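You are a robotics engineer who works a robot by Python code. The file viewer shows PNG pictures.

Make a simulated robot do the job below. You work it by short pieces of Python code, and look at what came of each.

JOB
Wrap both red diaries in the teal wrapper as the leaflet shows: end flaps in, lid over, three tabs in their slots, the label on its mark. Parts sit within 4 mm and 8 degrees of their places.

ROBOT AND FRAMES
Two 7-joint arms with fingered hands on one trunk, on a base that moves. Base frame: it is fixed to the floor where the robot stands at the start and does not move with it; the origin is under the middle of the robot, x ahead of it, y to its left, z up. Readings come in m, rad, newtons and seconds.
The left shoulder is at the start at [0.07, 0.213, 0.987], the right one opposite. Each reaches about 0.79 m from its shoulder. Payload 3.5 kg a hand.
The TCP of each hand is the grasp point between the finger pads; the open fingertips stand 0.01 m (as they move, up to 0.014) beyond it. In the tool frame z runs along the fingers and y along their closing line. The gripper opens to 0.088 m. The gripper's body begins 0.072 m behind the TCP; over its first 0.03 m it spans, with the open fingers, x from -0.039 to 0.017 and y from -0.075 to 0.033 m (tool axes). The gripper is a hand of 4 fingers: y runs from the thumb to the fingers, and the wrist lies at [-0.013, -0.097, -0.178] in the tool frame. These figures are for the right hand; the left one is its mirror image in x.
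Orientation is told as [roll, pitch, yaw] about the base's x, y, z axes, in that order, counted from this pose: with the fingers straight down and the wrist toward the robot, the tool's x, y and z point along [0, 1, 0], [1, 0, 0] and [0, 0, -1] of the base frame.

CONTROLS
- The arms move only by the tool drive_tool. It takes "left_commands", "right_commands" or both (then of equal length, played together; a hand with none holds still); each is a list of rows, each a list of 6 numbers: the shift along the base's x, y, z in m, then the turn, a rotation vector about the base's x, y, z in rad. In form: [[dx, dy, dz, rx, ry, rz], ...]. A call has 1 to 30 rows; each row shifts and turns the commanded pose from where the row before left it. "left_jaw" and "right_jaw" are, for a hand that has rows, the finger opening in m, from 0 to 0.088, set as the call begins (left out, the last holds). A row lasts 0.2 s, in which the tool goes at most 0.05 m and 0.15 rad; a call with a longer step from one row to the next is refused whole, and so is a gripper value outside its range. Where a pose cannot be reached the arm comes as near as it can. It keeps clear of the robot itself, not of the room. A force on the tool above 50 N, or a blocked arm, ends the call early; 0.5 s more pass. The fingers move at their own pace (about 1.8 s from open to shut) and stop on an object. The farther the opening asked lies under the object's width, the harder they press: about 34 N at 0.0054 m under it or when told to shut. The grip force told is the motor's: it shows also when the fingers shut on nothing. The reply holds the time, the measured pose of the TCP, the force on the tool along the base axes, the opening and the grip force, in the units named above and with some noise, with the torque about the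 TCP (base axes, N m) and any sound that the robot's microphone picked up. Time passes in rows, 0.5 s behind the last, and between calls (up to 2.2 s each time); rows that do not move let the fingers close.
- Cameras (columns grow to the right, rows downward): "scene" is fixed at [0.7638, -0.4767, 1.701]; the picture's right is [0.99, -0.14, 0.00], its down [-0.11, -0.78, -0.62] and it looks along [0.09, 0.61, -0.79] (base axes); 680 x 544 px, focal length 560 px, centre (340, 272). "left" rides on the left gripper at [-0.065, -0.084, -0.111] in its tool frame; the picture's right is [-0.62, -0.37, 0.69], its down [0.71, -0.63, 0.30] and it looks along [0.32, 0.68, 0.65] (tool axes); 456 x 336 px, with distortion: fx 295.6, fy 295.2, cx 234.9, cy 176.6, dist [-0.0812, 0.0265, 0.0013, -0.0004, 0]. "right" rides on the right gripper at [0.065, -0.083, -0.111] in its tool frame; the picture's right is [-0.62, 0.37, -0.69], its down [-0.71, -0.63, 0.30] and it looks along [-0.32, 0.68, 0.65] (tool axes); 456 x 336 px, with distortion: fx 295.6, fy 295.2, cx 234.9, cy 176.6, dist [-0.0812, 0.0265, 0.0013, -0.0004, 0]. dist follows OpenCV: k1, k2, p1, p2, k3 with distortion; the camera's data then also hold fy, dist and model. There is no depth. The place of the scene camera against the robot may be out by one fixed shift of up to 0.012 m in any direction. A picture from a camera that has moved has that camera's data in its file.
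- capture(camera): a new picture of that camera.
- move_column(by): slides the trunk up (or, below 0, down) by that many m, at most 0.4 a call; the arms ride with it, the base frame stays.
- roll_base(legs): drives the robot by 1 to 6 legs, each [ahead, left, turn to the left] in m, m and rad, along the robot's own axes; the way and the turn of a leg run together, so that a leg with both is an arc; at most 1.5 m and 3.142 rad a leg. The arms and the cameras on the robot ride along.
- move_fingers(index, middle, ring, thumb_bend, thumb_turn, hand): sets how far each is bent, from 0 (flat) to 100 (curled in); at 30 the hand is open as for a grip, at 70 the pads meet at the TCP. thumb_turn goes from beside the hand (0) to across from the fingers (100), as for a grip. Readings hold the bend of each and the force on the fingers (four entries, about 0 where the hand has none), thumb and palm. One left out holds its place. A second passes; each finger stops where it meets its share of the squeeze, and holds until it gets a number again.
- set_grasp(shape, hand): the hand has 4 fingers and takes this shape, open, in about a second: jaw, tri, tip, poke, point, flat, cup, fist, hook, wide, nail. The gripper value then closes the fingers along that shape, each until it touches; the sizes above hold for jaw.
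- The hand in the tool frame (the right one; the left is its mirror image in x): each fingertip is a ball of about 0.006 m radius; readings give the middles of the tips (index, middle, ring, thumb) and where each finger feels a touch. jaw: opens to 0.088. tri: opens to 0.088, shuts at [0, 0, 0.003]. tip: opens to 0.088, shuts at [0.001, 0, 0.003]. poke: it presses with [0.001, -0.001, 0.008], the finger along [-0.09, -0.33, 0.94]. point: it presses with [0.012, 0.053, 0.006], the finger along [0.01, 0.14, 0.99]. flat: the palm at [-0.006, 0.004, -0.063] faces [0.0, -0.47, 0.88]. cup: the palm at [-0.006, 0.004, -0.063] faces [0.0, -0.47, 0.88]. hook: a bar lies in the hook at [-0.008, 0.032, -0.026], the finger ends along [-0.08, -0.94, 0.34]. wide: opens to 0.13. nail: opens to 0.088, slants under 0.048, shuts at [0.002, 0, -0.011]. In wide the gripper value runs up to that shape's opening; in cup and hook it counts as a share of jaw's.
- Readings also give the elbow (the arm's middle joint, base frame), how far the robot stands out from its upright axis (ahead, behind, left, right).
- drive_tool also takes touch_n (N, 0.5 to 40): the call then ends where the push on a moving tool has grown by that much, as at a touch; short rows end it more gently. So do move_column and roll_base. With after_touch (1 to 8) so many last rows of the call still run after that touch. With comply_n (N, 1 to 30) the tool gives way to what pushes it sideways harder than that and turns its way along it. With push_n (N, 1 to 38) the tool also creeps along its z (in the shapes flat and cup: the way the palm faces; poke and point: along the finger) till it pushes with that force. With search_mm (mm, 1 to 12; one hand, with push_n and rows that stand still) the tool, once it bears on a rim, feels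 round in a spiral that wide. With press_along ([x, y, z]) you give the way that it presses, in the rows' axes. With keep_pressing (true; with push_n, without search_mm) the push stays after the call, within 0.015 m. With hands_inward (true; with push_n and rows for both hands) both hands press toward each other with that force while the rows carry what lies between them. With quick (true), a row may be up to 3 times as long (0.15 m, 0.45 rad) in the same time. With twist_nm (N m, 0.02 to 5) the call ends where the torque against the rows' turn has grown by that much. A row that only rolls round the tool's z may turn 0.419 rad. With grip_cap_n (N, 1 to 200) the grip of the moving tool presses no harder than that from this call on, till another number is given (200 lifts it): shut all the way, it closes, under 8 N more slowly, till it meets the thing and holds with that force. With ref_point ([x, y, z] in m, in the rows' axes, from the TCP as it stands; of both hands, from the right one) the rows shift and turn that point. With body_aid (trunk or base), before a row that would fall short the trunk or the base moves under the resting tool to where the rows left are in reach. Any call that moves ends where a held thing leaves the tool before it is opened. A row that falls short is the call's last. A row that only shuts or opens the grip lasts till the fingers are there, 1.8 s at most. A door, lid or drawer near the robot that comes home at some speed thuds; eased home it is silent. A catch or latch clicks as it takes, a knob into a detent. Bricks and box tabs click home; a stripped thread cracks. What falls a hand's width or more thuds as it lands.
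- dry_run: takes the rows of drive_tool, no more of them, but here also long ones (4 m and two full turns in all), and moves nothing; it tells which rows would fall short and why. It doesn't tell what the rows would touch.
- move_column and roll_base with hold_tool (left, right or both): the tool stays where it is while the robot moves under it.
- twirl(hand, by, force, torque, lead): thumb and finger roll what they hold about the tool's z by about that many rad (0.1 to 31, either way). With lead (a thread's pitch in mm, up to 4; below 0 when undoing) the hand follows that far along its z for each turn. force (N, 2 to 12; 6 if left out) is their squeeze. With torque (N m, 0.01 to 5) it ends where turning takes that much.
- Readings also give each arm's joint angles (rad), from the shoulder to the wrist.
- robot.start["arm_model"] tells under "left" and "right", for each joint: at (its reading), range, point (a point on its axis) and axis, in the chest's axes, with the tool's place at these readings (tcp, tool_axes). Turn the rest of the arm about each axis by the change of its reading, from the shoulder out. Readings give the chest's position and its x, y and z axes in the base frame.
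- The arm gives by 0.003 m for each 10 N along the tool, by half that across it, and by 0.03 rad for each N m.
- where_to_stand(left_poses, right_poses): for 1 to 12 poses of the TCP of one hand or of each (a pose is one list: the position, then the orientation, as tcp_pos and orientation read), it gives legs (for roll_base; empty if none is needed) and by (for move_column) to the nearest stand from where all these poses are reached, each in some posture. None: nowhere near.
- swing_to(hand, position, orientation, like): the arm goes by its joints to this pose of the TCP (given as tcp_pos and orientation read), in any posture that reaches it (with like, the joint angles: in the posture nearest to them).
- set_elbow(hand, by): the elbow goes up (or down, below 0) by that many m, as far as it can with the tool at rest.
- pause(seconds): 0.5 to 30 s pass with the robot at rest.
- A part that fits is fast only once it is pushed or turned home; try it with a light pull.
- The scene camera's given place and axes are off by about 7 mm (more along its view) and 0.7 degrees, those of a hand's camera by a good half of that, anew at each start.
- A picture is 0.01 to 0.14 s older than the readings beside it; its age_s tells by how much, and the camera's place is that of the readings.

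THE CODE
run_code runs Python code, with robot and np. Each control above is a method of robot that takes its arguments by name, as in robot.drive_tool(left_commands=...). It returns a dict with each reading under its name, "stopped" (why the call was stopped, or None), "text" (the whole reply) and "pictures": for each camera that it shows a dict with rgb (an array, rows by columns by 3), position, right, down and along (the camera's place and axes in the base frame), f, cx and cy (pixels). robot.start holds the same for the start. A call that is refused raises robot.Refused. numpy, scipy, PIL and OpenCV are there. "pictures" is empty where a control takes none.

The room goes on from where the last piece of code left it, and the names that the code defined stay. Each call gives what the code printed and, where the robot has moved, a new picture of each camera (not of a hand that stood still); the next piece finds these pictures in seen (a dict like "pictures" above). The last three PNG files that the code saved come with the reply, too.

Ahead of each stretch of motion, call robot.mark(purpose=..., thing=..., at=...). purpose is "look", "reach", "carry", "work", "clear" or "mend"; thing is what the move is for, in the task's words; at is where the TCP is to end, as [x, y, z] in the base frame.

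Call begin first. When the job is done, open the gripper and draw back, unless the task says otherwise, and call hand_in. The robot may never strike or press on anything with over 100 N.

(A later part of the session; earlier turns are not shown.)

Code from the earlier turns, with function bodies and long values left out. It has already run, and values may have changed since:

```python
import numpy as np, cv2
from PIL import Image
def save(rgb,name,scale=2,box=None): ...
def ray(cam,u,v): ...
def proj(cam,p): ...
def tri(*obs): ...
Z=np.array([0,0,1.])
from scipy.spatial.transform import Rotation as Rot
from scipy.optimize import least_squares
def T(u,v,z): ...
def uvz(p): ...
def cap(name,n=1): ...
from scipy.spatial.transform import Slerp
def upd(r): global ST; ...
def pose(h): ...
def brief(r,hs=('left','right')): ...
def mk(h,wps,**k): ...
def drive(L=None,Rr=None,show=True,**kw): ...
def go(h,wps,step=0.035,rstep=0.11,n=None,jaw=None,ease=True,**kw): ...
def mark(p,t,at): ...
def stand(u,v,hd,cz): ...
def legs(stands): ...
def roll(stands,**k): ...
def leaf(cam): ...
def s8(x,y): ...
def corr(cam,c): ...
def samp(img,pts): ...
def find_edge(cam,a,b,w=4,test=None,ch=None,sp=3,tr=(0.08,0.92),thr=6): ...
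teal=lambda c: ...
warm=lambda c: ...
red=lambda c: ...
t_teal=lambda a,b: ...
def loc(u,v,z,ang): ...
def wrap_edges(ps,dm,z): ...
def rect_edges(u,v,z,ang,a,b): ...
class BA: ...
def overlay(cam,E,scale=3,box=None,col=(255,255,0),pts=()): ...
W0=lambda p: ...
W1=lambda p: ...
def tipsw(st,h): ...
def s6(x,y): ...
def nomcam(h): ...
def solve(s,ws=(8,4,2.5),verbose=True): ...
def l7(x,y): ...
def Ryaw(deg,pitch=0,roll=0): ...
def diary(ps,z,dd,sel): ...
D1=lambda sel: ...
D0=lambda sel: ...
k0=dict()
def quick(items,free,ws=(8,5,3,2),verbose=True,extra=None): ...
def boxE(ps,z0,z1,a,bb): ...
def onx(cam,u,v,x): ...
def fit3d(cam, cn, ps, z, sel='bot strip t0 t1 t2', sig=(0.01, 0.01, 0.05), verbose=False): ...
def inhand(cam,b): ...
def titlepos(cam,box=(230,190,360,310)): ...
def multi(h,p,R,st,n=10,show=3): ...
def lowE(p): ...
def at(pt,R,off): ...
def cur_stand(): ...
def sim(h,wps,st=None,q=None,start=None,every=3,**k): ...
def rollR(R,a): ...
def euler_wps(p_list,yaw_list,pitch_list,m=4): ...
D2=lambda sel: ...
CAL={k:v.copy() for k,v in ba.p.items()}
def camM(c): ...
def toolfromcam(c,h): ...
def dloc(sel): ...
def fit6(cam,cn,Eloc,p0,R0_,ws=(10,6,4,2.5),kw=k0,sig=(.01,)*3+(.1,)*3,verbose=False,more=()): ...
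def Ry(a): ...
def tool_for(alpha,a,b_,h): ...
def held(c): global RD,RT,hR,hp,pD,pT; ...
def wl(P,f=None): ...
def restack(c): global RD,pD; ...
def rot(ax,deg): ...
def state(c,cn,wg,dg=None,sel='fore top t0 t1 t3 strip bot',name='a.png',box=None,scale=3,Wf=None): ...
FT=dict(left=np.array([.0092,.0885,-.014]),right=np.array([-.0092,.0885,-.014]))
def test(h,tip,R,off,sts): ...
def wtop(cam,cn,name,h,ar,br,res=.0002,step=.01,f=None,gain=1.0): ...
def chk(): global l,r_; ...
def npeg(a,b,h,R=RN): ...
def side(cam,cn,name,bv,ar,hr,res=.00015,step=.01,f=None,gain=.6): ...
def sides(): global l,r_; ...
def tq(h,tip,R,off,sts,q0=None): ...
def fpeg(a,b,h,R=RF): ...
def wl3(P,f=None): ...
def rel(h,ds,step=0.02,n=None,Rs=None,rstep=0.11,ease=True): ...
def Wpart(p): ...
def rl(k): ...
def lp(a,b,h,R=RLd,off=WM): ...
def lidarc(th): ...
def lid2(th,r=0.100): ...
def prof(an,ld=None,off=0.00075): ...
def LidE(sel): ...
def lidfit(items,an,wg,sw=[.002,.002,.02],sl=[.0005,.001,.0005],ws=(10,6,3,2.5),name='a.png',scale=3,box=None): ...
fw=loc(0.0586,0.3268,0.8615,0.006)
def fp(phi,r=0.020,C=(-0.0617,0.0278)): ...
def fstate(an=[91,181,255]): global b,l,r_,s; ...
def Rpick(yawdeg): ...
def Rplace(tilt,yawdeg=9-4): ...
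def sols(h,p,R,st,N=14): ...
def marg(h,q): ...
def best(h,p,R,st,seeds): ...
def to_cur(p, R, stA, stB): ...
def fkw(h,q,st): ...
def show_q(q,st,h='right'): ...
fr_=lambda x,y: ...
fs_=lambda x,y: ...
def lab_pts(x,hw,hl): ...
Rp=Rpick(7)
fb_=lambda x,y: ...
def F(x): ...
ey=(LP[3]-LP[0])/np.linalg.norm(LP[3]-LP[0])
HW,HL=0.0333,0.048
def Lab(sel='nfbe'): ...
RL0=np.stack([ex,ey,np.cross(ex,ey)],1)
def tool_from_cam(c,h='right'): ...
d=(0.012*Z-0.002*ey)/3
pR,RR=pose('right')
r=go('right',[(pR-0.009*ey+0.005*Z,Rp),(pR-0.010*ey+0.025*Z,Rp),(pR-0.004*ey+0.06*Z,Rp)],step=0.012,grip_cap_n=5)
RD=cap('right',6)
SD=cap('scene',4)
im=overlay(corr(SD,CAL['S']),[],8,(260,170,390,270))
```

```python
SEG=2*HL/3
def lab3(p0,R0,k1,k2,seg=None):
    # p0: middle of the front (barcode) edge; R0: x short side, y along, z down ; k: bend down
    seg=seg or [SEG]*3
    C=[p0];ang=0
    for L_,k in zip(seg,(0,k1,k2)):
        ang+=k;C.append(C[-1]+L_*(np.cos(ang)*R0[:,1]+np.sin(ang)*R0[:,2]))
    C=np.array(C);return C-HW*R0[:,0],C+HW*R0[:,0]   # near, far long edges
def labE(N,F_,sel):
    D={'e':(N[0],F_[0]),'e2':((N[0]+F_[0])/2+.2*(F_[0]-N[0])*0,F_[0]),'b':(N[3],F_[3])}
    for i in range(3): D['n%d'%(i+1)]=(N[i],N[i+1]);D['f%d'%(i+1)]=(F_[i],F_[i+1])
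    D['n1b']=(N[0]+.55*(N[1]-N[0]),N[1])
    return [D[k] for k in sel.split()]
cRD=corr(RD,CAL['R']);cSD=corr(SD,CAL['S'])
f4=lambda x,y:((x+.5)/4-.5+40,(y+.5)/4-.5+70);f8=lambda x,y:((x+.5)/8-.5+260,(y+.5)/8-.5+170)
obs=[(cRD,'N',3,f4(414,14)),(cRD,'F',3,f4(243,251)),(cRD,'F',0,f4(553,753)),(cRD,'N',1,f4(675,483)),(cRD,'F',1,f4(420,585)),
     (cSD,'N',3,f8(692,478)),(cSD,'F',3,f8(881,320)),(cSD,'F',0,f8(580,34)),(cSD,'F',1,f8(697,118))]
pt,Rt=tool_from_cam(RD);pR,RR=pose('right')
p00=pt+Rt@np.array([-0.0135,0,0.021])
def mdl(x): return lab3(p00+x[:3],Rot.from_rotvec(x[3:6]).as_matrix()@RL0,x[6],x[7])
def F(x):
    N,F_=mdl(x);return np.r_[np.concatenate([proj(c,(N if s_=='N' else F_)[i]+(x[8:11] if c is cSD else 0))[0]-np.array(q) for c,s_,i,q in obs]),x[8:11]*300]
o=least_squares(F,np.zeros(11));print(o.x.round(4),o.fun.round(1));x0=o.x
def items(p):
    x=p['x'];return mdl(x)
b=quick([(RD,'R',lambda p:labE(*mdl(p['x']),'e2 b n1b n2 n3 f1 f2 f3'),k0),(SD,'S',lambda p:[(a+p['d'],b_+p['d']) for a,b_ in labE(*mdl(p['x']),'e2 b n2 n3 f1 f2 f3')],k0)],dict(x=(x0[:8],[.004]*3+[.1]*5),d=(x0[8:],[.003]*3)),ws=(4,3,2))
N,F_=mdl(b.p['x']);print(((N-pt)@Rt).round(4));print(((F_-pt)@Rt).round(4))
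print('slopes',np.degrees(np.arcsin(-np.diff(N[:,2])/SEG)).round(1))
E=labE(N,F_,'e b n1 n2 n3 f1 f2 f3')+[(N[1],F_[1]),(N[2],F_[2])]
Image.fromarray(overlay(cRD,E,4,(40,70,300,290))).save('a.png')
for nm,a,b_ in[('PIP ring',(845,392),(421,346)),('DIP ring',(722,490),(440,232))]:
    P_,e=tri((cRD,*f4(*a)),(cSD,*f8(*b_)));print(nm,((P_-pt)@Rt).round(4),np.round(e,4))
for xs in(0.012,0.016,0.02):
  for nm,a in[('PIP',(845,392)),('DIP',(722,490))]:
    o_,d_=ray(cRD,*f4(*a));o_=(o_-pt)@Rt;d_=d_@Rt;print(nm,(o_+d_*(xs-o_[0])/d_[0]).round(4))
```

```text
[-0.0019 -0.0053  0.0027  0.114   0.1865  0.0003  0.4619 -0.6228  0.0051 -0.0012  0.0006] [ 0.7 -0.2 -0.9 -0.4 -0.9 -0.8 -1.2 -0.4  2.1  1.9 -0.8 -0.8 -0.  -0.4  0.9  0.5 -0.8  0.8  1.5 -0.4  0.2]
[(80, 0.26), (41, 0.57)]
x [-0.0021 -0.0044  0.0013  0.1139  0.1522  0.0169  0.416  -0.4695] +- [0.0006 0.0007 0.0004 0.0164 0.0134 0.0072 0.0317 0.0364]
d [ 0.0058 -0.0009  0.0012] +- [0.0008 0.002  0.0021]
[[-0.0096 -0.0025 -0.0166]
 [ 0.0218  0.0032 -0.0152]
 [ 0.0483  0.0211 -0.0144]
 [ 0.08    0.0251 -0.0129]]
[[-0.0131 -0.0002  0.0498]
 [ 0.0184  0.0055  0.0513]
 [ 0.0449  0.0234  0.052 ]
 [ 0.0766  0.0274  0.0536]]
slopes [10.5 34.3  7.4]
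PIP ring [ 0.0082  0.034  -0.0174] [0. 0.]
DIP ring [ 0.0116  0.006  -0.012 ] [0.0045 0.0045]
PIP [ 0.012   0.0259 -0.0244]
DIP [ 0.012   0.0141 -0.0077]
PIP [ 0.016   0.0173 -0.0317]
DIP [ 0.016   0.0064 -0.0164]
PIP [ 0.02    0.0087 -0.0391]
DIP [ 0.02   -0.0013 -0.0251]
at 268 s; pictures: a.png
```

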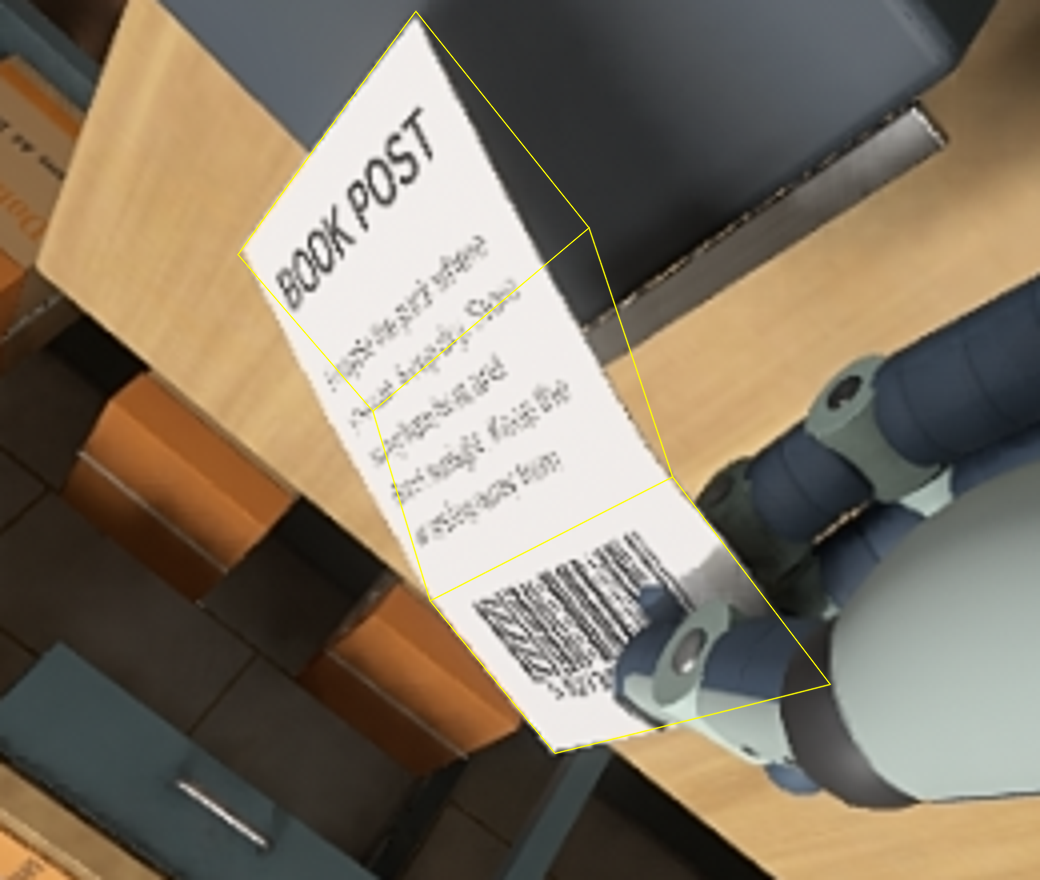

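```python
def F(x):
    N,F_=mdl(x);return np.r_[np.concatenate([proj(c,(N if s_=='N' else F_)[i]+(x[8:11] if c is cSD else 0))[0]-np.array(q) for c,s_,i,q in obs]),x[8:11]*300,(x[7]-0.05)*100]
o=least_squares(F,np.zeros(11));print(o.x.round(4),o.fun.round(1));x0=o.x
def mdl2(p):
    x=p['x'];return lab3(p00+x[:3],Rot.from_rotvec(x[3:6]).as_matrix()@RL0,x[6],x[7],[p['s'][0]]*3)
b=quick([(RD,'R',lambda p:labE(*mdl2(p),'e2 b n1b n2 n3 f1 f2 f3'),k0),(SD,'S',lambda p:[(a+p['d'],b_+p['d']) for a,b_ in labE(*mdl2(p),'e2 b n2 n3 f1 f2 f3')],k0)],dict(x=(x0[:8],[.004]*3+[.1]*5),s=([SEG],[.001]),d=(x0[8:],[.003]*3)),ws=(5,4,3,2,2))
N,F_=mdl2(b.p);print(((N-pt)@Rt).round(4));print(((F_-pt)@Rt).round(4))
print('slopes',np.degrees(np.arcsin(-np.diff(N[:,2])/b.p['s'][0])).round(1))
E=labE(N,F_,'e b n1 n2 n3 f1 f2 f3')+[(N[1],F_[1]),(N[2],F_[2])]
Image.fromarray(overlay(cRD,E,4,(40,70,300,290))).save('a.png')
Image.fromarray(overlay(cSD,[(a+b.p['d'],b_+b.p['d']) for a,b_ in E],8,(260,170,390,270))).save('b.png')
```

```text
[ 0.0006 -0.0009 -0.0006  0.1294  0.1689  0.0011  0.1291  0.0501  0.0023 -0.0004 -0.0002] [ 0.7  0.1 -1.1 -1.2 -1.2 -1.2 -1.1 -0.4  2.7  2.7 -0.1  0.   0.6 -0.1  0.4 -0.1 -1.3  0.1  0.7 -0.1 -0.1  0. ]
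[(127, 0.08), (42, 0.09)]
x [-0.0004 -0.0011  0.0003  0.1159  0.1708  0.0078  0.1486  0.0478] +- [0.0007 0.0014 0.0009 0.0138 0.0123 0.0075 0.0236 0.0194]
s [0.0321] +- [0.0003]
d [ 0.0026 -0.0003 -0.0005] +- [0.001  0.0021 0.0021]
[[-0.0113 -0.0019 -0.0132]
 [ 0.0202  0.0042 -0.0121]
 [ 0.0505  0.0149 -0.0113]
 [ 0.0802  0.0271 -0.0105]]
[[-0.0143  0.0013  0.0532]
 [ 0.0172  0.0074  0.0543]
 [ 0.0475  0.0181  0.0552]
 [ 0.0772  0.0303  0.0559]]
slopes [11.2 19.7 22.5]
at 268 s; pictures: a.png, b.png
```

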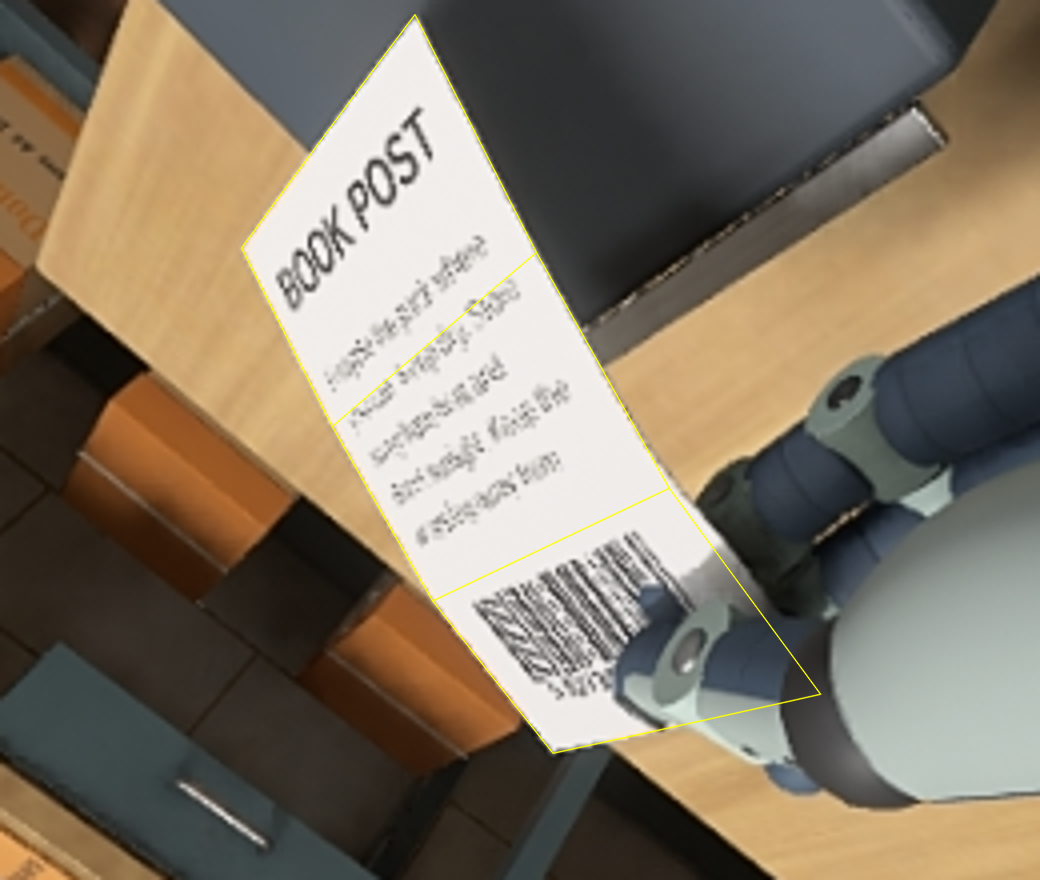

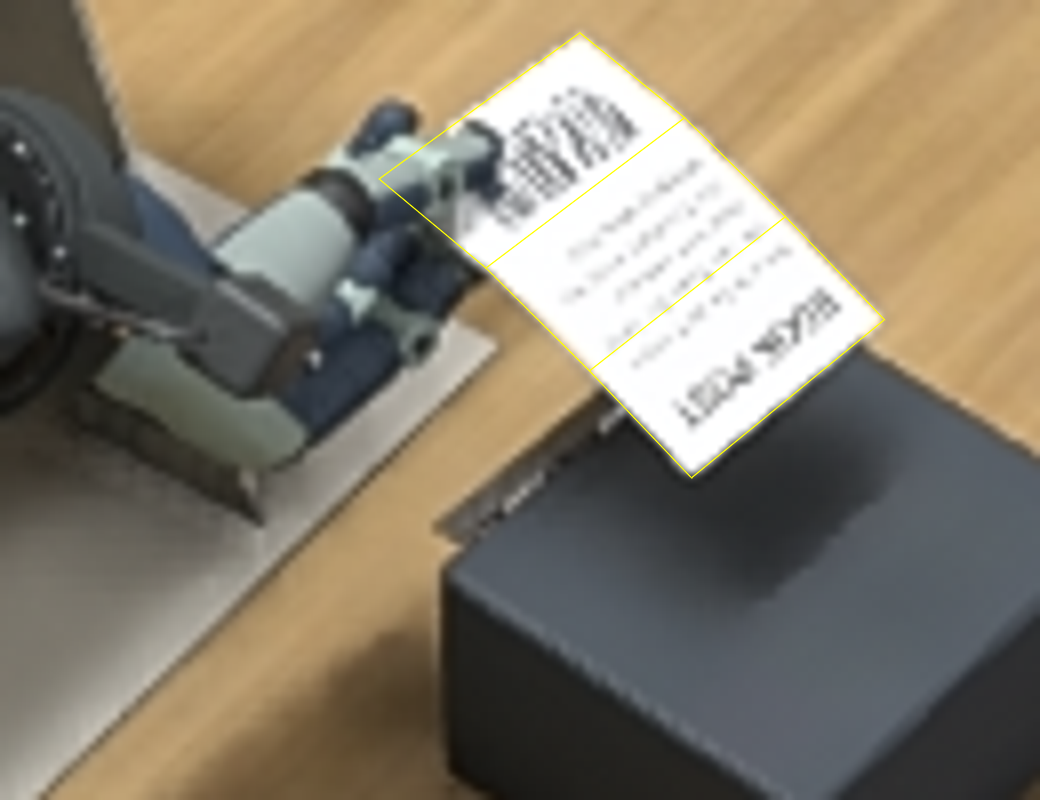

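```python
Nt,Ft=(N-pt)@Rt,(F_-pt)@Rt
ax_t=(Ft[0]-Nt[0]);ax_t/=np.linalg.norm(ax_t)      # label short axis in tool frame
s1_t=(Nt[1]-Nt[0]);s1_t/=np.linalg.norm(s1_t)      # strip 1 direction in tool frame
h12_t=(Nt[1]+Ft[1])/2
# lid pose from scene
fw_=fw;cl=fw(0.0001,-0.0038,0.031);print('lid centre',uvz(cl))
angl=0.006+np.arctan2(0.0045,0.176);fl=loc(*uvz(cl),angl);A1=fl(1,0)-fl(0,0);B1=fl(0,1)-fl(0,0)
def Rlay(beta):
    W=np.stack([-B1,np.cos(beta)*A1-np.sin(beta)*Z],1);W=np.c_[W,np.cross(W[:,0],W[:,1])]
    Tt=np.stack([ax_t,s1_t,np.cross(ax_t,s1_t)],1);return W@Tt.T
def shape(beta,Fw,k=0.40):
    # slopes of strips 2,3 under gravity and a normal force Fw (in strip weights) at the tip
    al=ga=beta
    for _ in range(200):
        M2=(SEG/2-Fw*SEG)*np.cos(ga);M1=SEG*1.5*np.cos(al)+SEG/2*np.cos(ga)-Fw*SEG*(np.cos(al)+np.cos(ga))
        al=.7*al+.3*(beta+M1/k);ga=.7*ga+.3*(al+M2/k)
    return al,ga
def laypose(beta,Fw,lift=0,da=0,db=0):
    al,ga=shape(beta,Fw);R=Rlay(beta)
    h=fl(HL+da,db,lift)-SEG*(np.cos(al)+np.cos(ga))*A1+SEG*(np.sin(al)+np.sin(ga))*Z
    return h-R@h12_t,R,np.degrees([al,ga])
FING=np.array([[0.006,0.031,-0.021],[-0.009,0.031,-0.021],[-0.025,0.028,-0.022],[0.005,0.017,-0.005],[0.008,0.028,-0.04]])
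for be,Fw in[(11,0),(30,0),(35,1),(45,2.5),(55,4),(60,5),(60,6),(65,6),(65,7)]:
    p,R,sl=laypose(np.radians(be),Fw);print(be,Fw,sl.round(1),uvz(p).round(4),'finger clearance',((FING@R.T+p)[:,2].min()-0.008-cl[2]).round(4))
```

```text
lid centre [0.0587 0.323  0.8925]
11 0 [19.6 21.7] [0.0278 0.3445 0.9199] finger clearance -0.0126
30 0 [37.3 39. ] [0.04   0.3441 0.943 ] finger clearance 0.0106
35 1 [35. 33.] [0.0383 0.3442 0.9407] finger clearance 0.0089
45 2.5 [32.8 24.5] [0.0377 0.3442 0.9381] finger clearance 0.0082
55 4 [29.4 13.9] [0.0376 0.3442 0.933 ] finger clearance 0.006
60 5 [24.9  4.3] [0.0372 0.3442 0.9263] finger clearance 0.001
60 6 [15.2 -9.6] [0.0357 0.3442 0.9135] finger clearance -0.0117
65 6 [20.6 -4.6] [0.0378 0.3442 0.9199] finger clearance -0.0035
65 7 [ 11.8 -16.7] [0.0377 0.3442 0.9085] finger clearance -0.0149
at 268 s; pictures: none, as the robot has not moved
```

```python
PA=laypose(np.radians(30),0,lift=0.02)[:2];PB=laypose(np.radians(58),4.6)[:2]
seedsR=[[2.05,0.59,1.05,1.91,0.65,-0.37,1.54],[1.6,0.4,1.0,1.6,0.5,-0.8,2.0],[1.2,0.6,0.6,1.6,0.3,-0.8,2.4],[1.8,0.8,1.2,1.5,0.9,-0.5,2.4],[1.0,0.3,0.3,1.7,-0.5,-0.8,2.5]]
seedsL=[[2.224,0.915,0.653,1.747,0.325,-0.845,-1.962],[1.8,0.8,0.6,1.6,0.3,-0.5,-1.9]]
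print(FT)
RLp=Ryaw(-30,0.0);
for st_ in[(-0.326,0.31,71),(-0.36,0.33,60),(-0.40,0.33,55),(-0.44,0.33,45),(-0.40,0.33,45),(-0.36,0.33,45),(-0.40,0.38,55),(-0.40,0.42,60),(-0.36,0.42,70),(-0.40,0.28,45),(-0.40,0.38,45)]:
    st=stand(*st_,1.088);out=[]
    for p,R in(PA,PB):
        m,q,pts=best('right',p,R,st,seedsR);out.append('%.2f %s'%(m,q.round(2)))
    m,q,pts=best('left',at(fl(0.035,-0.012,0.006),RLp,FT['left'] if isinstance(FT,dict) else FT),RLp,st,seedsL);out.append('L %.2f %s'%(m,q.round(2)))
    print(st_,*out)
```

```text
{'left': array([ 0.0092,  0.0885, -0.014 ]), 'right': array([-0.0092,  0.0885, -0.014 ])}
(-0.326, 0.31, 71) -1.00 [0. 0. 0. 0. 0. 0. 0.] 0.20 [ 2.42  0.49 -0.74  2.31 -1.15 -0.76  2.06] L 0.58 [ 2.02  0.18  1.08  1.8   0.39 -0.37 -1.49]
(-0.36, 0.33, 60) 0.24 [ 2.59  0.46 -0.29  2.27 -0.8  -0.51  1.87] 0.44 [ 2.36  0.64 -0.08  2.08 -0.74 -0.79  2.27] L 0.67 [ 2.06  0.41  0.97  1.84  0.39 -0.37 -1.52]
(-0.4, 0.33, 55) 0.48 [ 2.45  0.53  0.01  2.04 -0.66 -0.61  1.98] 0.67 [ 1.68  1.03  1.27  1.84  0.53 -0.92  1.87] L 0.77 [ 2.05  0.46  0.93  1.75  0.4  -0.43 -1.54]
(-0.44, 0.33, 45) 0.82 [ 1.8   0.74  1.26  1.69  0.5  -0.77  1.57] 0.90 [ 1.66  0.62  1.27  1.44  0.56 -1.11  1.8 ] L 0.78 [ 2.09  0.63  0.85  1.74  0.42 -0.44 -1.57]
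(-0.4, 0.33, 45) 0.63 [ 2.28  0.44  0.31  1.88 -0.57 -0.67  2.03] 0.85 [ 1.65  0.73  1.3   1.66  0.54 -0.99  1.86] L 0.59 [ 2.14  0.71  0.84  1.92  0.44 -0.34 -1.54]
(-0.36, 0.33, 45) 0.45 [ 1.78  0.92  1.32  2.06  0.51 -0.58  1.65] 0.66 [ 1.64  0.83  1.32  1.86  0.52 -0.88  1.9 ] L 0.42 [ 2.2   0.78  0.82  2.1   0.45 -0.25 -1.5 ]
(-0.4, 0.38, 55) 0.48 [ 2.38  0.51  0.22  2.03 -0.52 -0.51  2.02] 0.69 [ 1.62  0.91  1.33  1.83  0.48 -0.83  1.96] L 0.77 [ 2.08  0.56  0.87  1.74  0.4  -0.5  -1.64]
(-0.4, 0.42, 60) 0.44 [ 2.39  0.53  0.23  2.08 -0.49 -0.42  2.04] 0.63 [ 1.61  0.94  1.34  1.88  0.43 -0.73  2.03] L 0.89 [ 2.05  0.5   0.86  1.63  0.38 -0.61 -1.72]
(-0.36, 0.42, 70) 0.14 [ 2.62  0.48 -0.21  2.37 -0.72 -0.28  1.94] 0.33 [ 2.38  0.66 -0.05  2.18 -0.69 -0.56  2.3 ] L 0.75 [ 2.03  0.34  0.93  1.63  0.36 -0.61 -1.71]
(-0.4, 0.28, 45) 0.64 [ 1.83  0.95  1.24  1.88  0.57 -0.78  1.51] 0.86 [ 1.71  0.83  1.22  1.65  0.58 -1.09  1.76] L 0.61 [ 2.1   0.58  0.91  1.9   0.43 -0.28 -1.44]
(-0.4, 0.38, 45) 0.65 [ 2.23  0.36  0.44  1.86 -0.5  -0.58  2.08] 0.87 [ 1.61  0.62  1.36  1.64  0.5  -0.9   1.93] L 0.60 [ 2.2   0.83  0.76  1.91  0.46 -0.42 -1.66]
at 268 s; pictures: none, as the robot has not moved
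```

```python
mark('carry','label',T(0.30,0.66,1.008))
r=roll([(-0.44,0.333,45)])
print(r['right_fingertips'],r['right_touch'])
```

```text
[[-0.117  0.003 -0.455]]
t 270.1 stopped: None
  left uvz [0.0254 0.1433 0.9049] ori [-0.004, -0.203, -0.816] F [0.0, -0.2, 0.4] T [0.0, -0.01, 0.01] w 0.0307 gf 0.1 ff [0.0, 0.0, 0.0, 0.1, 0.0, 0.1] q [2.225, 0.915, 0.653, 1.749, 0.325, -0.845, -1.962]
  right uvz [0.3017 0.6618 1.0051] ori [-0.413, 1.565, 2.924] F [-0.1, 0.3, -0.7] T [0.02, 0.03, 0.0] w 0.0003 gf 4.8 ff [3.3, 2.6, 0.0, 0.0, 5.8, 0.1] q [1.855, 0.342, 1.213, 0.85, 1.091, 0.433, 2.595]
base uv [-0.4419  0.3294] 44.461524902151886 [0.768, 0.265, 0.514, 0.359] [0.2252, -0.4567, 1.0869]
[[0.0049, 0.0055, 0.0032], [-0.01, 0.0032, 0.0029], [-0.0226, -0.0008, 0.0004], [-0.0006, -0.0052, 0.0031]] [[0.0066, 0.0021, 0.0031], [-0.0088, -0.0011, 0.0034], None, [-0.001, 0.0001, 0.002]]
at 270 s; pictures: scene, right, left
```

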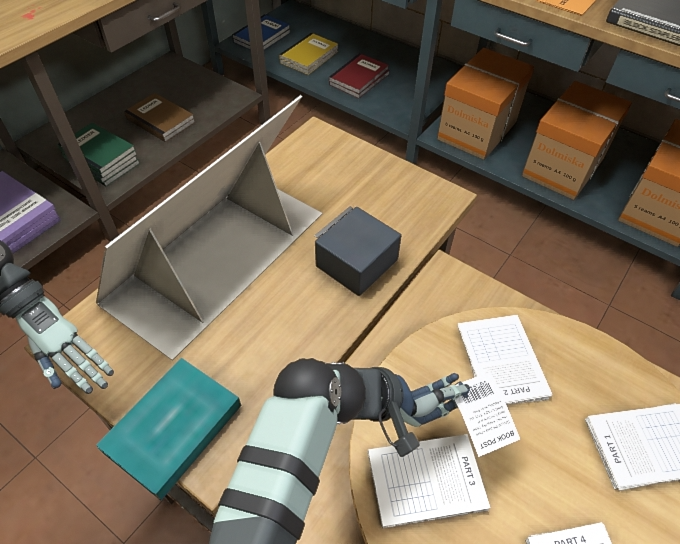

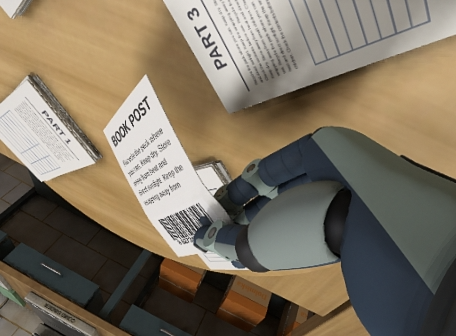

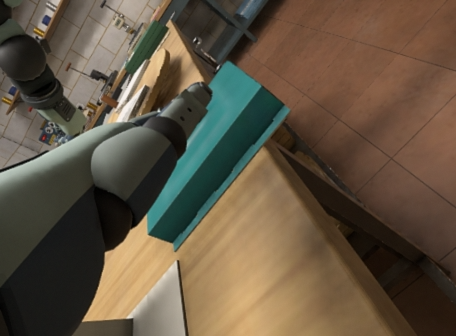

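```python
pH,RH,_=laypose(np.radians(30),0,lift=0.012)
pR,RR=pose('right')
sl=Slerp([0,1],Rot.from_matrix([RR,RH]))
wR=[(T(0.16,0.50,1.0),sl(0.52).as_matrix()),(T(0.06,0.365,0.985),sl(0.9).as_matrix()),(pH,RH)]
sim('right',wR,step=0.04,rstep=0.13,every=2)
RLp=Ryaw(-24,0.0)
hovL=at(fl(0.022,-0.058,0.035),RLp,FT['left'])
wL=[(hovL,RLp)]
sim('left',wL,every=2)
rowsR=mk('right',wR,step=0.04,rstep=0.13);rowsL=mk('left',wL,n=10);print(len(rowsR))
rowsL=[[0.]*6]*(len(rowsR)-len(rowsL))+rowsL
print(robot.dry_run(left_commands=rowsL,right_commands=rowsR)['text'])
```

```text
0 [1.84 0.32 1.21 0.81 1.09 0.42 2.59] 0.0000 0.000 tcp [0.302 0.662 1.005] j6 [0.16 0.55 1.1 ] j5 [0.12 0.55 1.16] elb [-0.09  0.61  1.16]
2 [1.9  0.49 1.24 1.15 1.07 0.44 2.6 ] 0.0000 0.000 tcp [0.282 0.641 1.005] j6 [0.13 0.56 1.11] j5 [0.09 0.56 1.17] elb [-0.11  0.66  1.17]
4 [1.93 0.63 1.27 1.4  1.02 0.42 2.54] 0.0000 0.000 tcp [0.259 0.616 1.005] j6 [0.09 0.56 1.11] j5 [0.06 0.57 1.17] elb [-0.13  0.7   1.17]
6 [1.95 0.77 1.29 1.61 0.95 0.34 2.43] 0.0000 0.000 tcp [0.232 0.586 1.004] j6 [0.06 0.57 1.11] j5 [0.02 0.59 1.17] elb [-0.15  0.73  1.17]
8 [1.95 0.88 1.32 1.76 0.86 0.21 2.29] 0.0000 0.000 tcp [0.2   0.548 1.002] j6 [0.03 0.58 1.11] j5 [-0.01  0.61  1.17] elb [-0.18  0.76  1.16]
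10 [1.94 0.96 1.35 1.85 0.77 0.02 2.13] 0.0000 0.000 tcp [0.165 0.507 1.   ] j6 [0.02 0.59 1.11] j5 [-0.03  0.62  1.16] elb [-0.19  0.77  1.15]
12 [ 1.91  0.98  1.36  1.88  0.69 -0.17  1.99] 0.0000 0.000 tcp [0.13  0.461 0.998] j6 [0.01 0.58 1.11] j5 [-0.03  0.62  1.15] elb [-0.19  0.77  1.14]
14 [ 1.87  0.94  1.37  1.88  0.64 -0.35  1.88] 0.0000 0.000 tcp [0.098 0.415 0.994] j6 [0.02 0.57 1.1 ] j5 [-0.02  0.61  1.14] elb [-0.18  0.77  1.14]
16 [ 1.83  0.88  1.37  1.84  0.59 -0.5   1.77] 0.0000 0.000 tcp [0.073 0.38  0.989] j6 [0.03 0.55 1.09] j5 [-0.01  0.59  1.13] elb [-0.17  0.75  1.14]
18 [ 1.8   0.81  1.35  1.77  0.57 -0.64  1.66] 0.0000 0.000 tcp [0.054 0.358 0.98 ] j6 [0.04 0.54 1.08] j5 [0.   0.58 1.12] elb [-0.15  0.74  1.13]
20 [ 1.75  0.74  1.3   1.69  0.54 -0.76  1.54] 0.0000 0.000 tcp [0.04  0.344 0.955] j6 [0.06 0.53 1.05] j5 [0.02 0.57 1.09] elb [-0.14  0.72  1.12]
0 [ 2.21  0.91  0.66  1.73  0.32 -0.85 -1.96] 0.0000 0.000 tcp [0.025 0.143 0.905] j6 [0.04 0.01 1.06] j5 [-0.01 -0.01  1.11] elb [-0.19 -0.1   1.19]
2 [ 2.25  0.89  0.69  1.82  0.37 -0.67 -1.8 ] 0.0000 0.000 tcp [0.03  0.159 0.908] j6 [0.03 0.04 1.07] j5 [-0.02  0.01  1.12] elb [-0.19 -0.1   1.2 ]
4 [ 2.28  0.83  0.73  1.9   0.43 -0.47 -1.58] 0.0000 0.000 tcp [0.036 0.179 0.912] j6 [0.02 0.08 1.09] j5 [-0.02  0.05  1.14] elb [-0.19 -0.08  1.21]
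5 [ 2.29  0.79  0.75  1.92  0.46 -0.41 -1.5 ] 0.0000 0.000 tcp [0.039 0.185 0.914] j6 [0.02 0.09 1.09] j5 [-0.03  0.06  1.14] elb [-0.18 -0.08  1.22]
20
every row is in reach
left fingertips at the last pose, as now bent (base frame): [[0.529, -0.062, 0.935], [0.543, -0.048, 0.929], [0.544, -0.029, 0.933], [0.488, -0.071, 0.953]]
right fingertips at the last pose, as now bent (base frame): [[0.573, -0.128, 0.949], [0.563, -0.137, 0.957], [0.558, -0.147, 0.964], [0.572, -0.129, 0.961]]
at 270 s; pictures: scene
```

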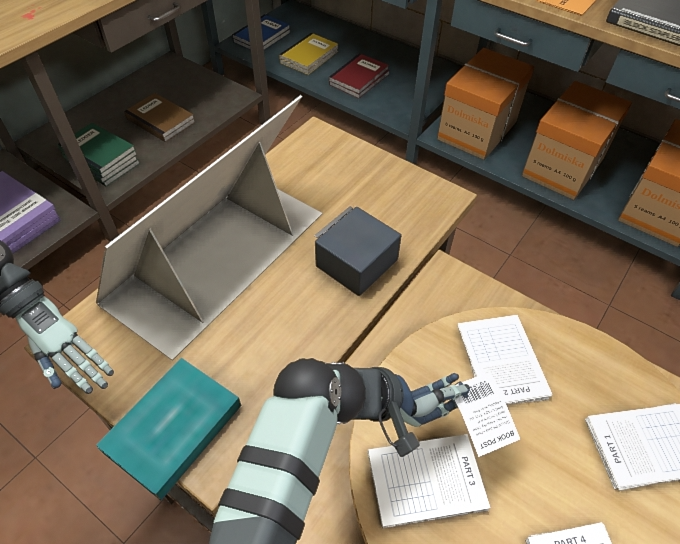

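```python
pH,RH,_=laypose(np.radians(30),0,lift=0.015)
wR[-1]=(pH,RH)
rowsR=mk('right',wR,step=0.04,rstep=0.13);rowsL=mk('left',wL,n=10)
rowsL=[[0.]*6]*(len(rowsR)-len(rowsL))+rowsL
mark('carry','label',pH)
r=drive(rowsL,rowsR)
print(r['right_fingertips'],r['right_touch'])
RE=cap('right',6);SE=cap('scene',8);LE=cap('left',6)
save(SE['rgb'],'a.png',6,(80,330,270,510));save(RE['rgb'],'b.png',2.5);save(LE['rgb'],'c.png',2.5)
```

```text
t 275.3 stopped: None
  left uvz [0.0372 0.1853 0.9145] ori [0.002, 0.002, -0.419] F [-0.4, -0.2, 0.8] T [0.0, -0.01, -0.01] w 0.0307 gf 0.0 ff [0.0, 0.0, 0.0, 0.0, 0.0, 0.0] q [2.304, 0.798, 0.735, 1.932, 0.456, -0.398, -1.497]
  right uvz [0.0385 0.3478 0.9587] ori [-1.665, 1.232, -2.465] F [0.8, 0.1, -0.1] T [0.02, 0.02, -0.01] w 0.0003 gf 5.3 ff [2.5, 2.6, 0.0, 0.0, 5.0, 0.0] q [1.772, 0.744, 1.29, 1.696, 0.531, -0.773, 1.541]
  > left joints allow a turn about the tool's z of: [2.443, -3.316]
  > right joints allow a turn about the tool's z of: [2.269, -3.84]
[[0.0038, 0.0066, 0.0028], [-0.0094, 0.0039, 0.0026], [-0.0226, -0.0008, 0.0004], [-0.0008, -0.0046, 0.0036]] [[0.0059, 0.0016, 0.003], [-0.0084, -0.001, 0.003], None, [-0.0018, -0.0002, 0.0027]]
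at 275 s; pictures: scene, right, left, a.png, b.png, c.png
```

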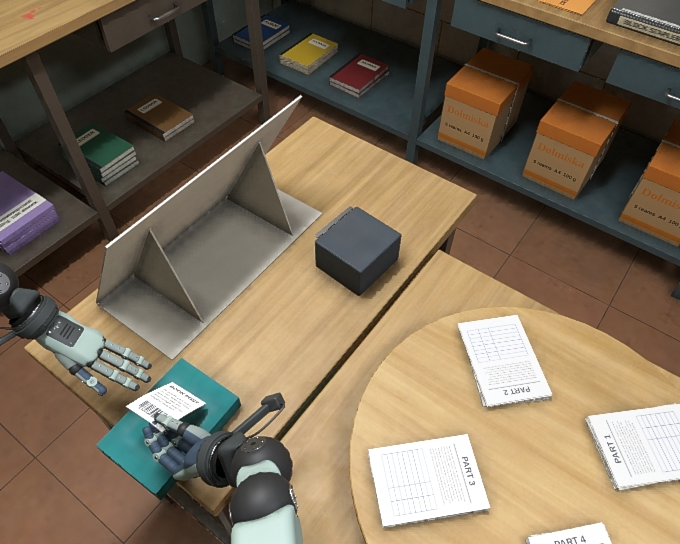

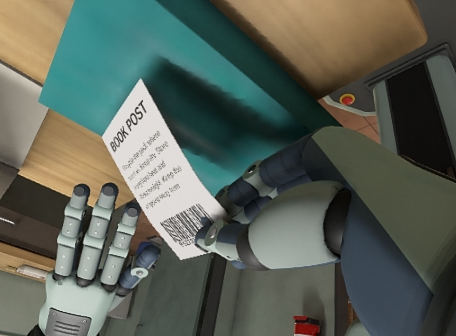

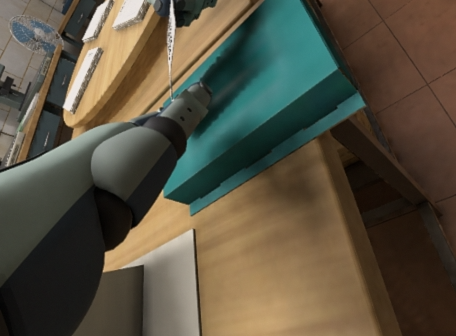

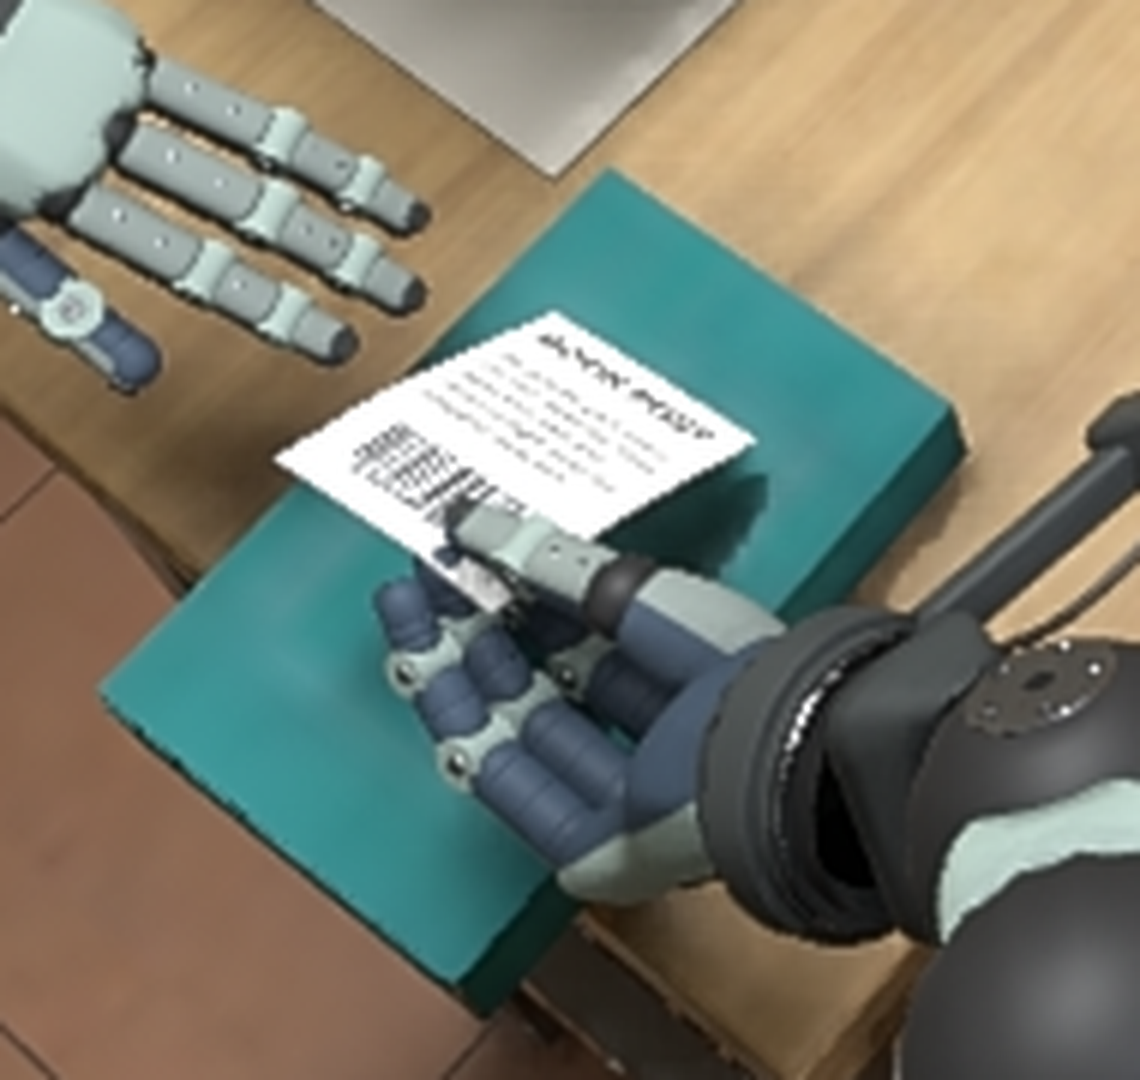

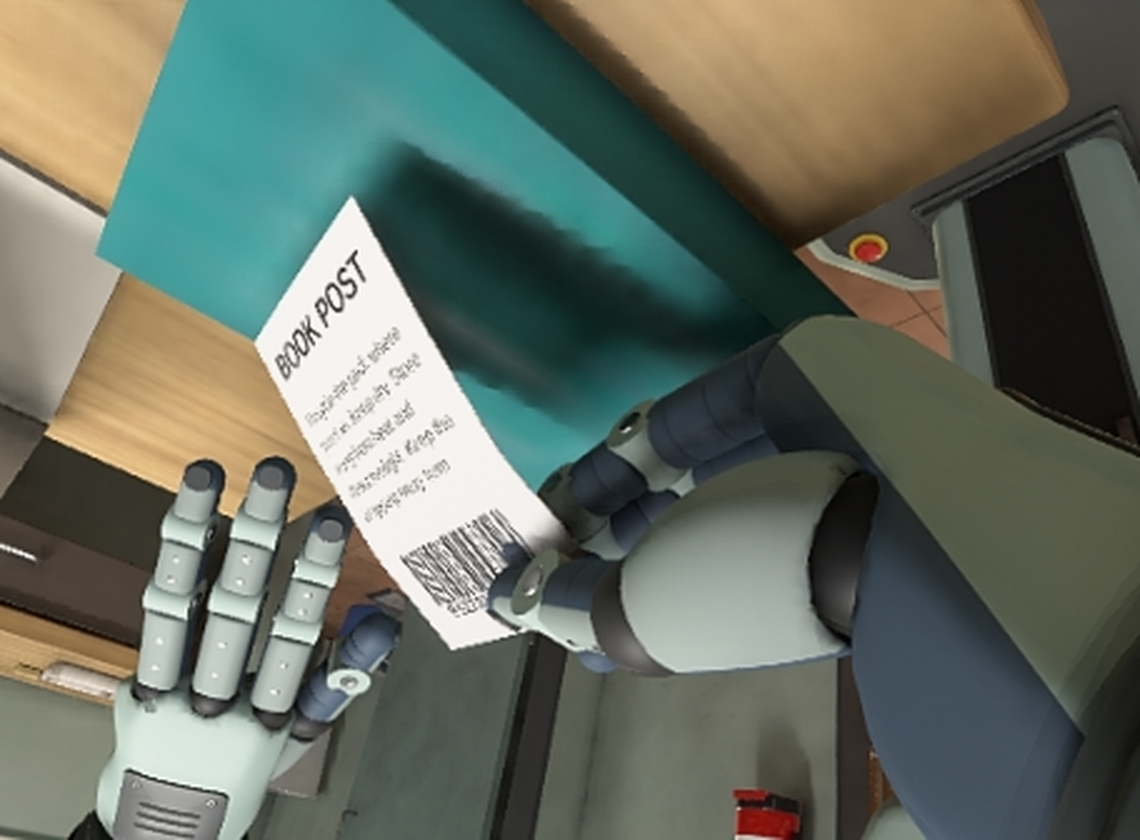

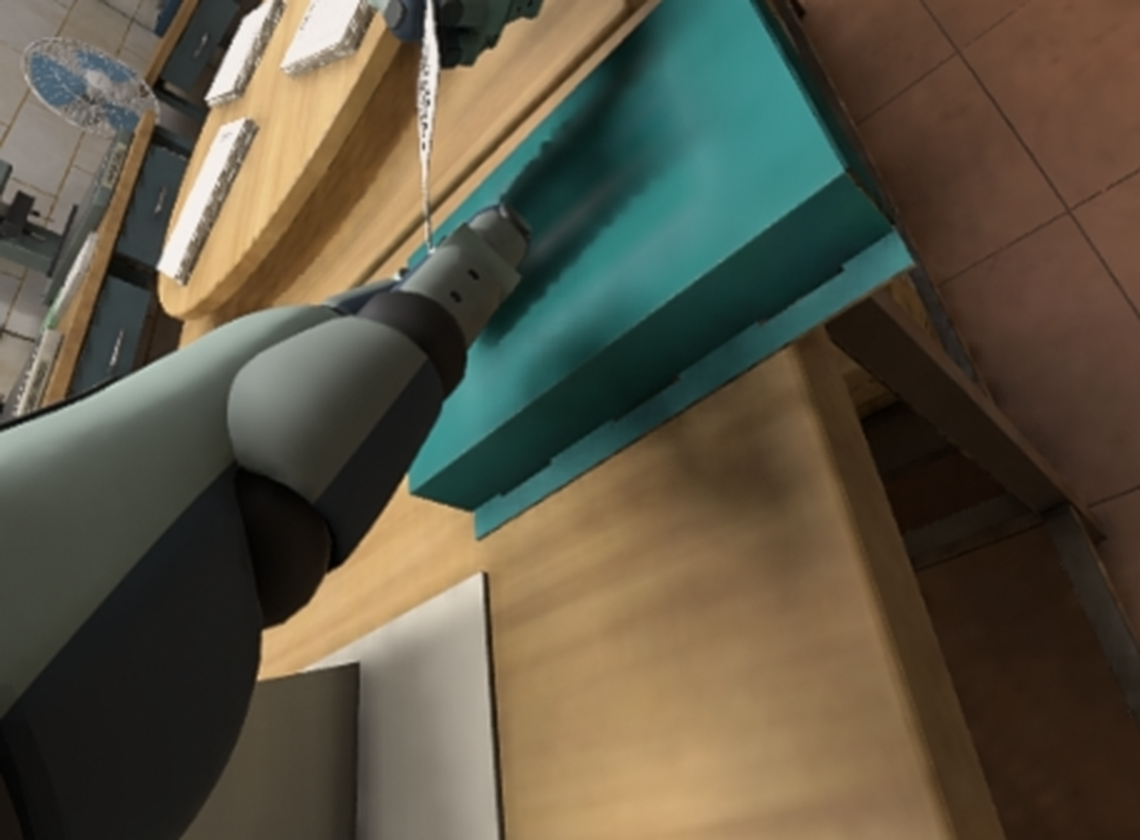

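```python
LIDHB=0.0612
def lidE(p,sel,d=0):
    w=p['lid'];f=loc(w[0],w[1],w[2],w[3]);ha,hb=p['lh']
    D=dict(F=(f(-ha,-hb),f(ha,-hb)),B=(f(-ha,hb),f(ha,hb)),N=(f(-ha,-hb),f(-ha,hb)),X=(f(ha,-hb),f(ha,hb)),
           F1=(f(-ha,-hb),f(-0.035,-hb)),F2=(f(0.04,-hb),f(ha,-hb)),B1=(f(-ha,hb),f(-0.06,hb)),B2=(f(0.04,hb),f(ha,hb)),B3=(f(-0.01,hb),f(ha,hb)),
           F3=(f(0.055,-hb),f(ha,-hb)))
    return [(D[k][0]+d,D[k][1]+d) for k in sel.split()]
def labnow(h='right'):
    p,R=pose(h);Rl=np.stack([ax_t,s1_t,np.cross(ax_t,s1_t)],1)
    return p+R@((Nt[0]+Ft[0])/2),R@Rl
def jointfit(views,p0,R0,k=(0.13,0.035),ws=(8,5,3,2,2),lid0=None,sx=[.004]*3+[.1]*3+[.3,.3]):
    def M(p):
        x=p['x'];return lab3(p0+x[:3],Rot.from_rotvec(x[3:6]).as_matrix()@R0,x[6],x[7],[0.0321]*3)
    items=[];free=dict(x=(np.r_[np.zeros(6),k],sx),lid=(lid0 if lid0 is not None else np.r_[uvz(cl),angl],[.003,.003,.001,.02]),lh=([0.088,LIDHB],[.0005,.001]))
    for i,(c,cn,sl_,sb,sg) in enumerate(views):
        free['d%d'%i]=(np.zeros(3),[sg]*3)
        if sl_: items.append((c,cn,lambda p,s_=sl_,i=i:lidE(p,s_,p['d%d'%i]),k0))
        if sb: items.append((c,cn,lambda p,s_=sb,i=i:[(a+p['d%d'%i],b_+p['d%d'%i]) for a,b_ in labE(*M(p),s_)],k0))
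    b=quick(items,free,ws=ws);N,F_=M(b.p);w=b.p['lid'];f=loc(*w);Bm=np.stack([f(1,0)-f(0,0),f(0,1)-f(0,0),Z],1)
    print('near edge (a,b,h)');print(((N-f(0,0))@Bm).round(4));print('far edge');print(((F_-f(0,0))@Bm).round(4))
    print('slopes',np.degrees(np.arcsin(-np.diff(N[:,2])/0.0321)).round(1))
    return b,N,F_,f
def showfit(b,N,F_,views,specs):
    for (i,name,sc,box) in specs:
        c,cn=views[i][:2];d=b.p['d%d'%i]
        E=[(a+d,b_+d) for a,b_ in labE(N,F_,'e b n1 n2 n3 f1 f2 f3')]+lidE(b.p,'F B N X',d)
        Image.fromarray(overlay(corr(c,CAL[cn]),E,sc,box)).save(name)
views=[(RE,'R','X B3 F3','e2 b n2 n3 f1 f2 f3',.0005),(SE,'S','F1 F2 X B1 B2 N','e2 b n3 f1 f2 f3',.004),(LE,'L','F N','',.003)]
b,N,F_,f=jointfit(views,*labnow())
showfit(b,N,F_,views,[(0,'a.png',3,(0,0,360,300)),(1,'b.png',6,(80,330,270,510)),(2,'c.png',3,(100,0,400,250))])
```

```text
[(55, 0.14), (123, 0.1), (88, 0.21), (41, 0.25), (41, 0.17)]
x [-0.0004 -0.0002  0.0011  0.0079  0.0085  0.0361  0.1445  0.0438] +- [0.0008 0.0006 0.0006 0.012  0.0121 0.0061 0.0235 0.02  ]
lid [0.0567 0.3225 0.8916 0.0264] +- [0.0005 0.0008 0.0006 0.0026]
lh [0.0887 0.0612] +- [0.0003 0.0003]
d0 [-0.0001 -0.0001 -0.0003] +- [0.0005 0.0005 0.0005]
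d1 [ 0.0021 -0.0003  0.003 ] +- [0.0008 0.0013 0.0024]
d2 [0.0017 0.001  0.0009] +- [0.0019 0.0014 0.0022]
near edge (a,b,h)
[[-0.0288  0.0376  0.0729]
 [-0.0011  0.036   0.0568]
 [ 0.024   0.0346  0.0368]
 [ 0.0482  0.0332  0.0158]]
far edge
[[-0.0319 -0.029   0.0738]
 [-0.0042 -0.0305  0.0576]
 [ 0.0209 -0.0319  0.0377]
 [ 0.045  -0.0333  0.0166]]
slopes [30.2 38.5 41. ]
at 275 s; pictures: a.png, b.png, c.png
```

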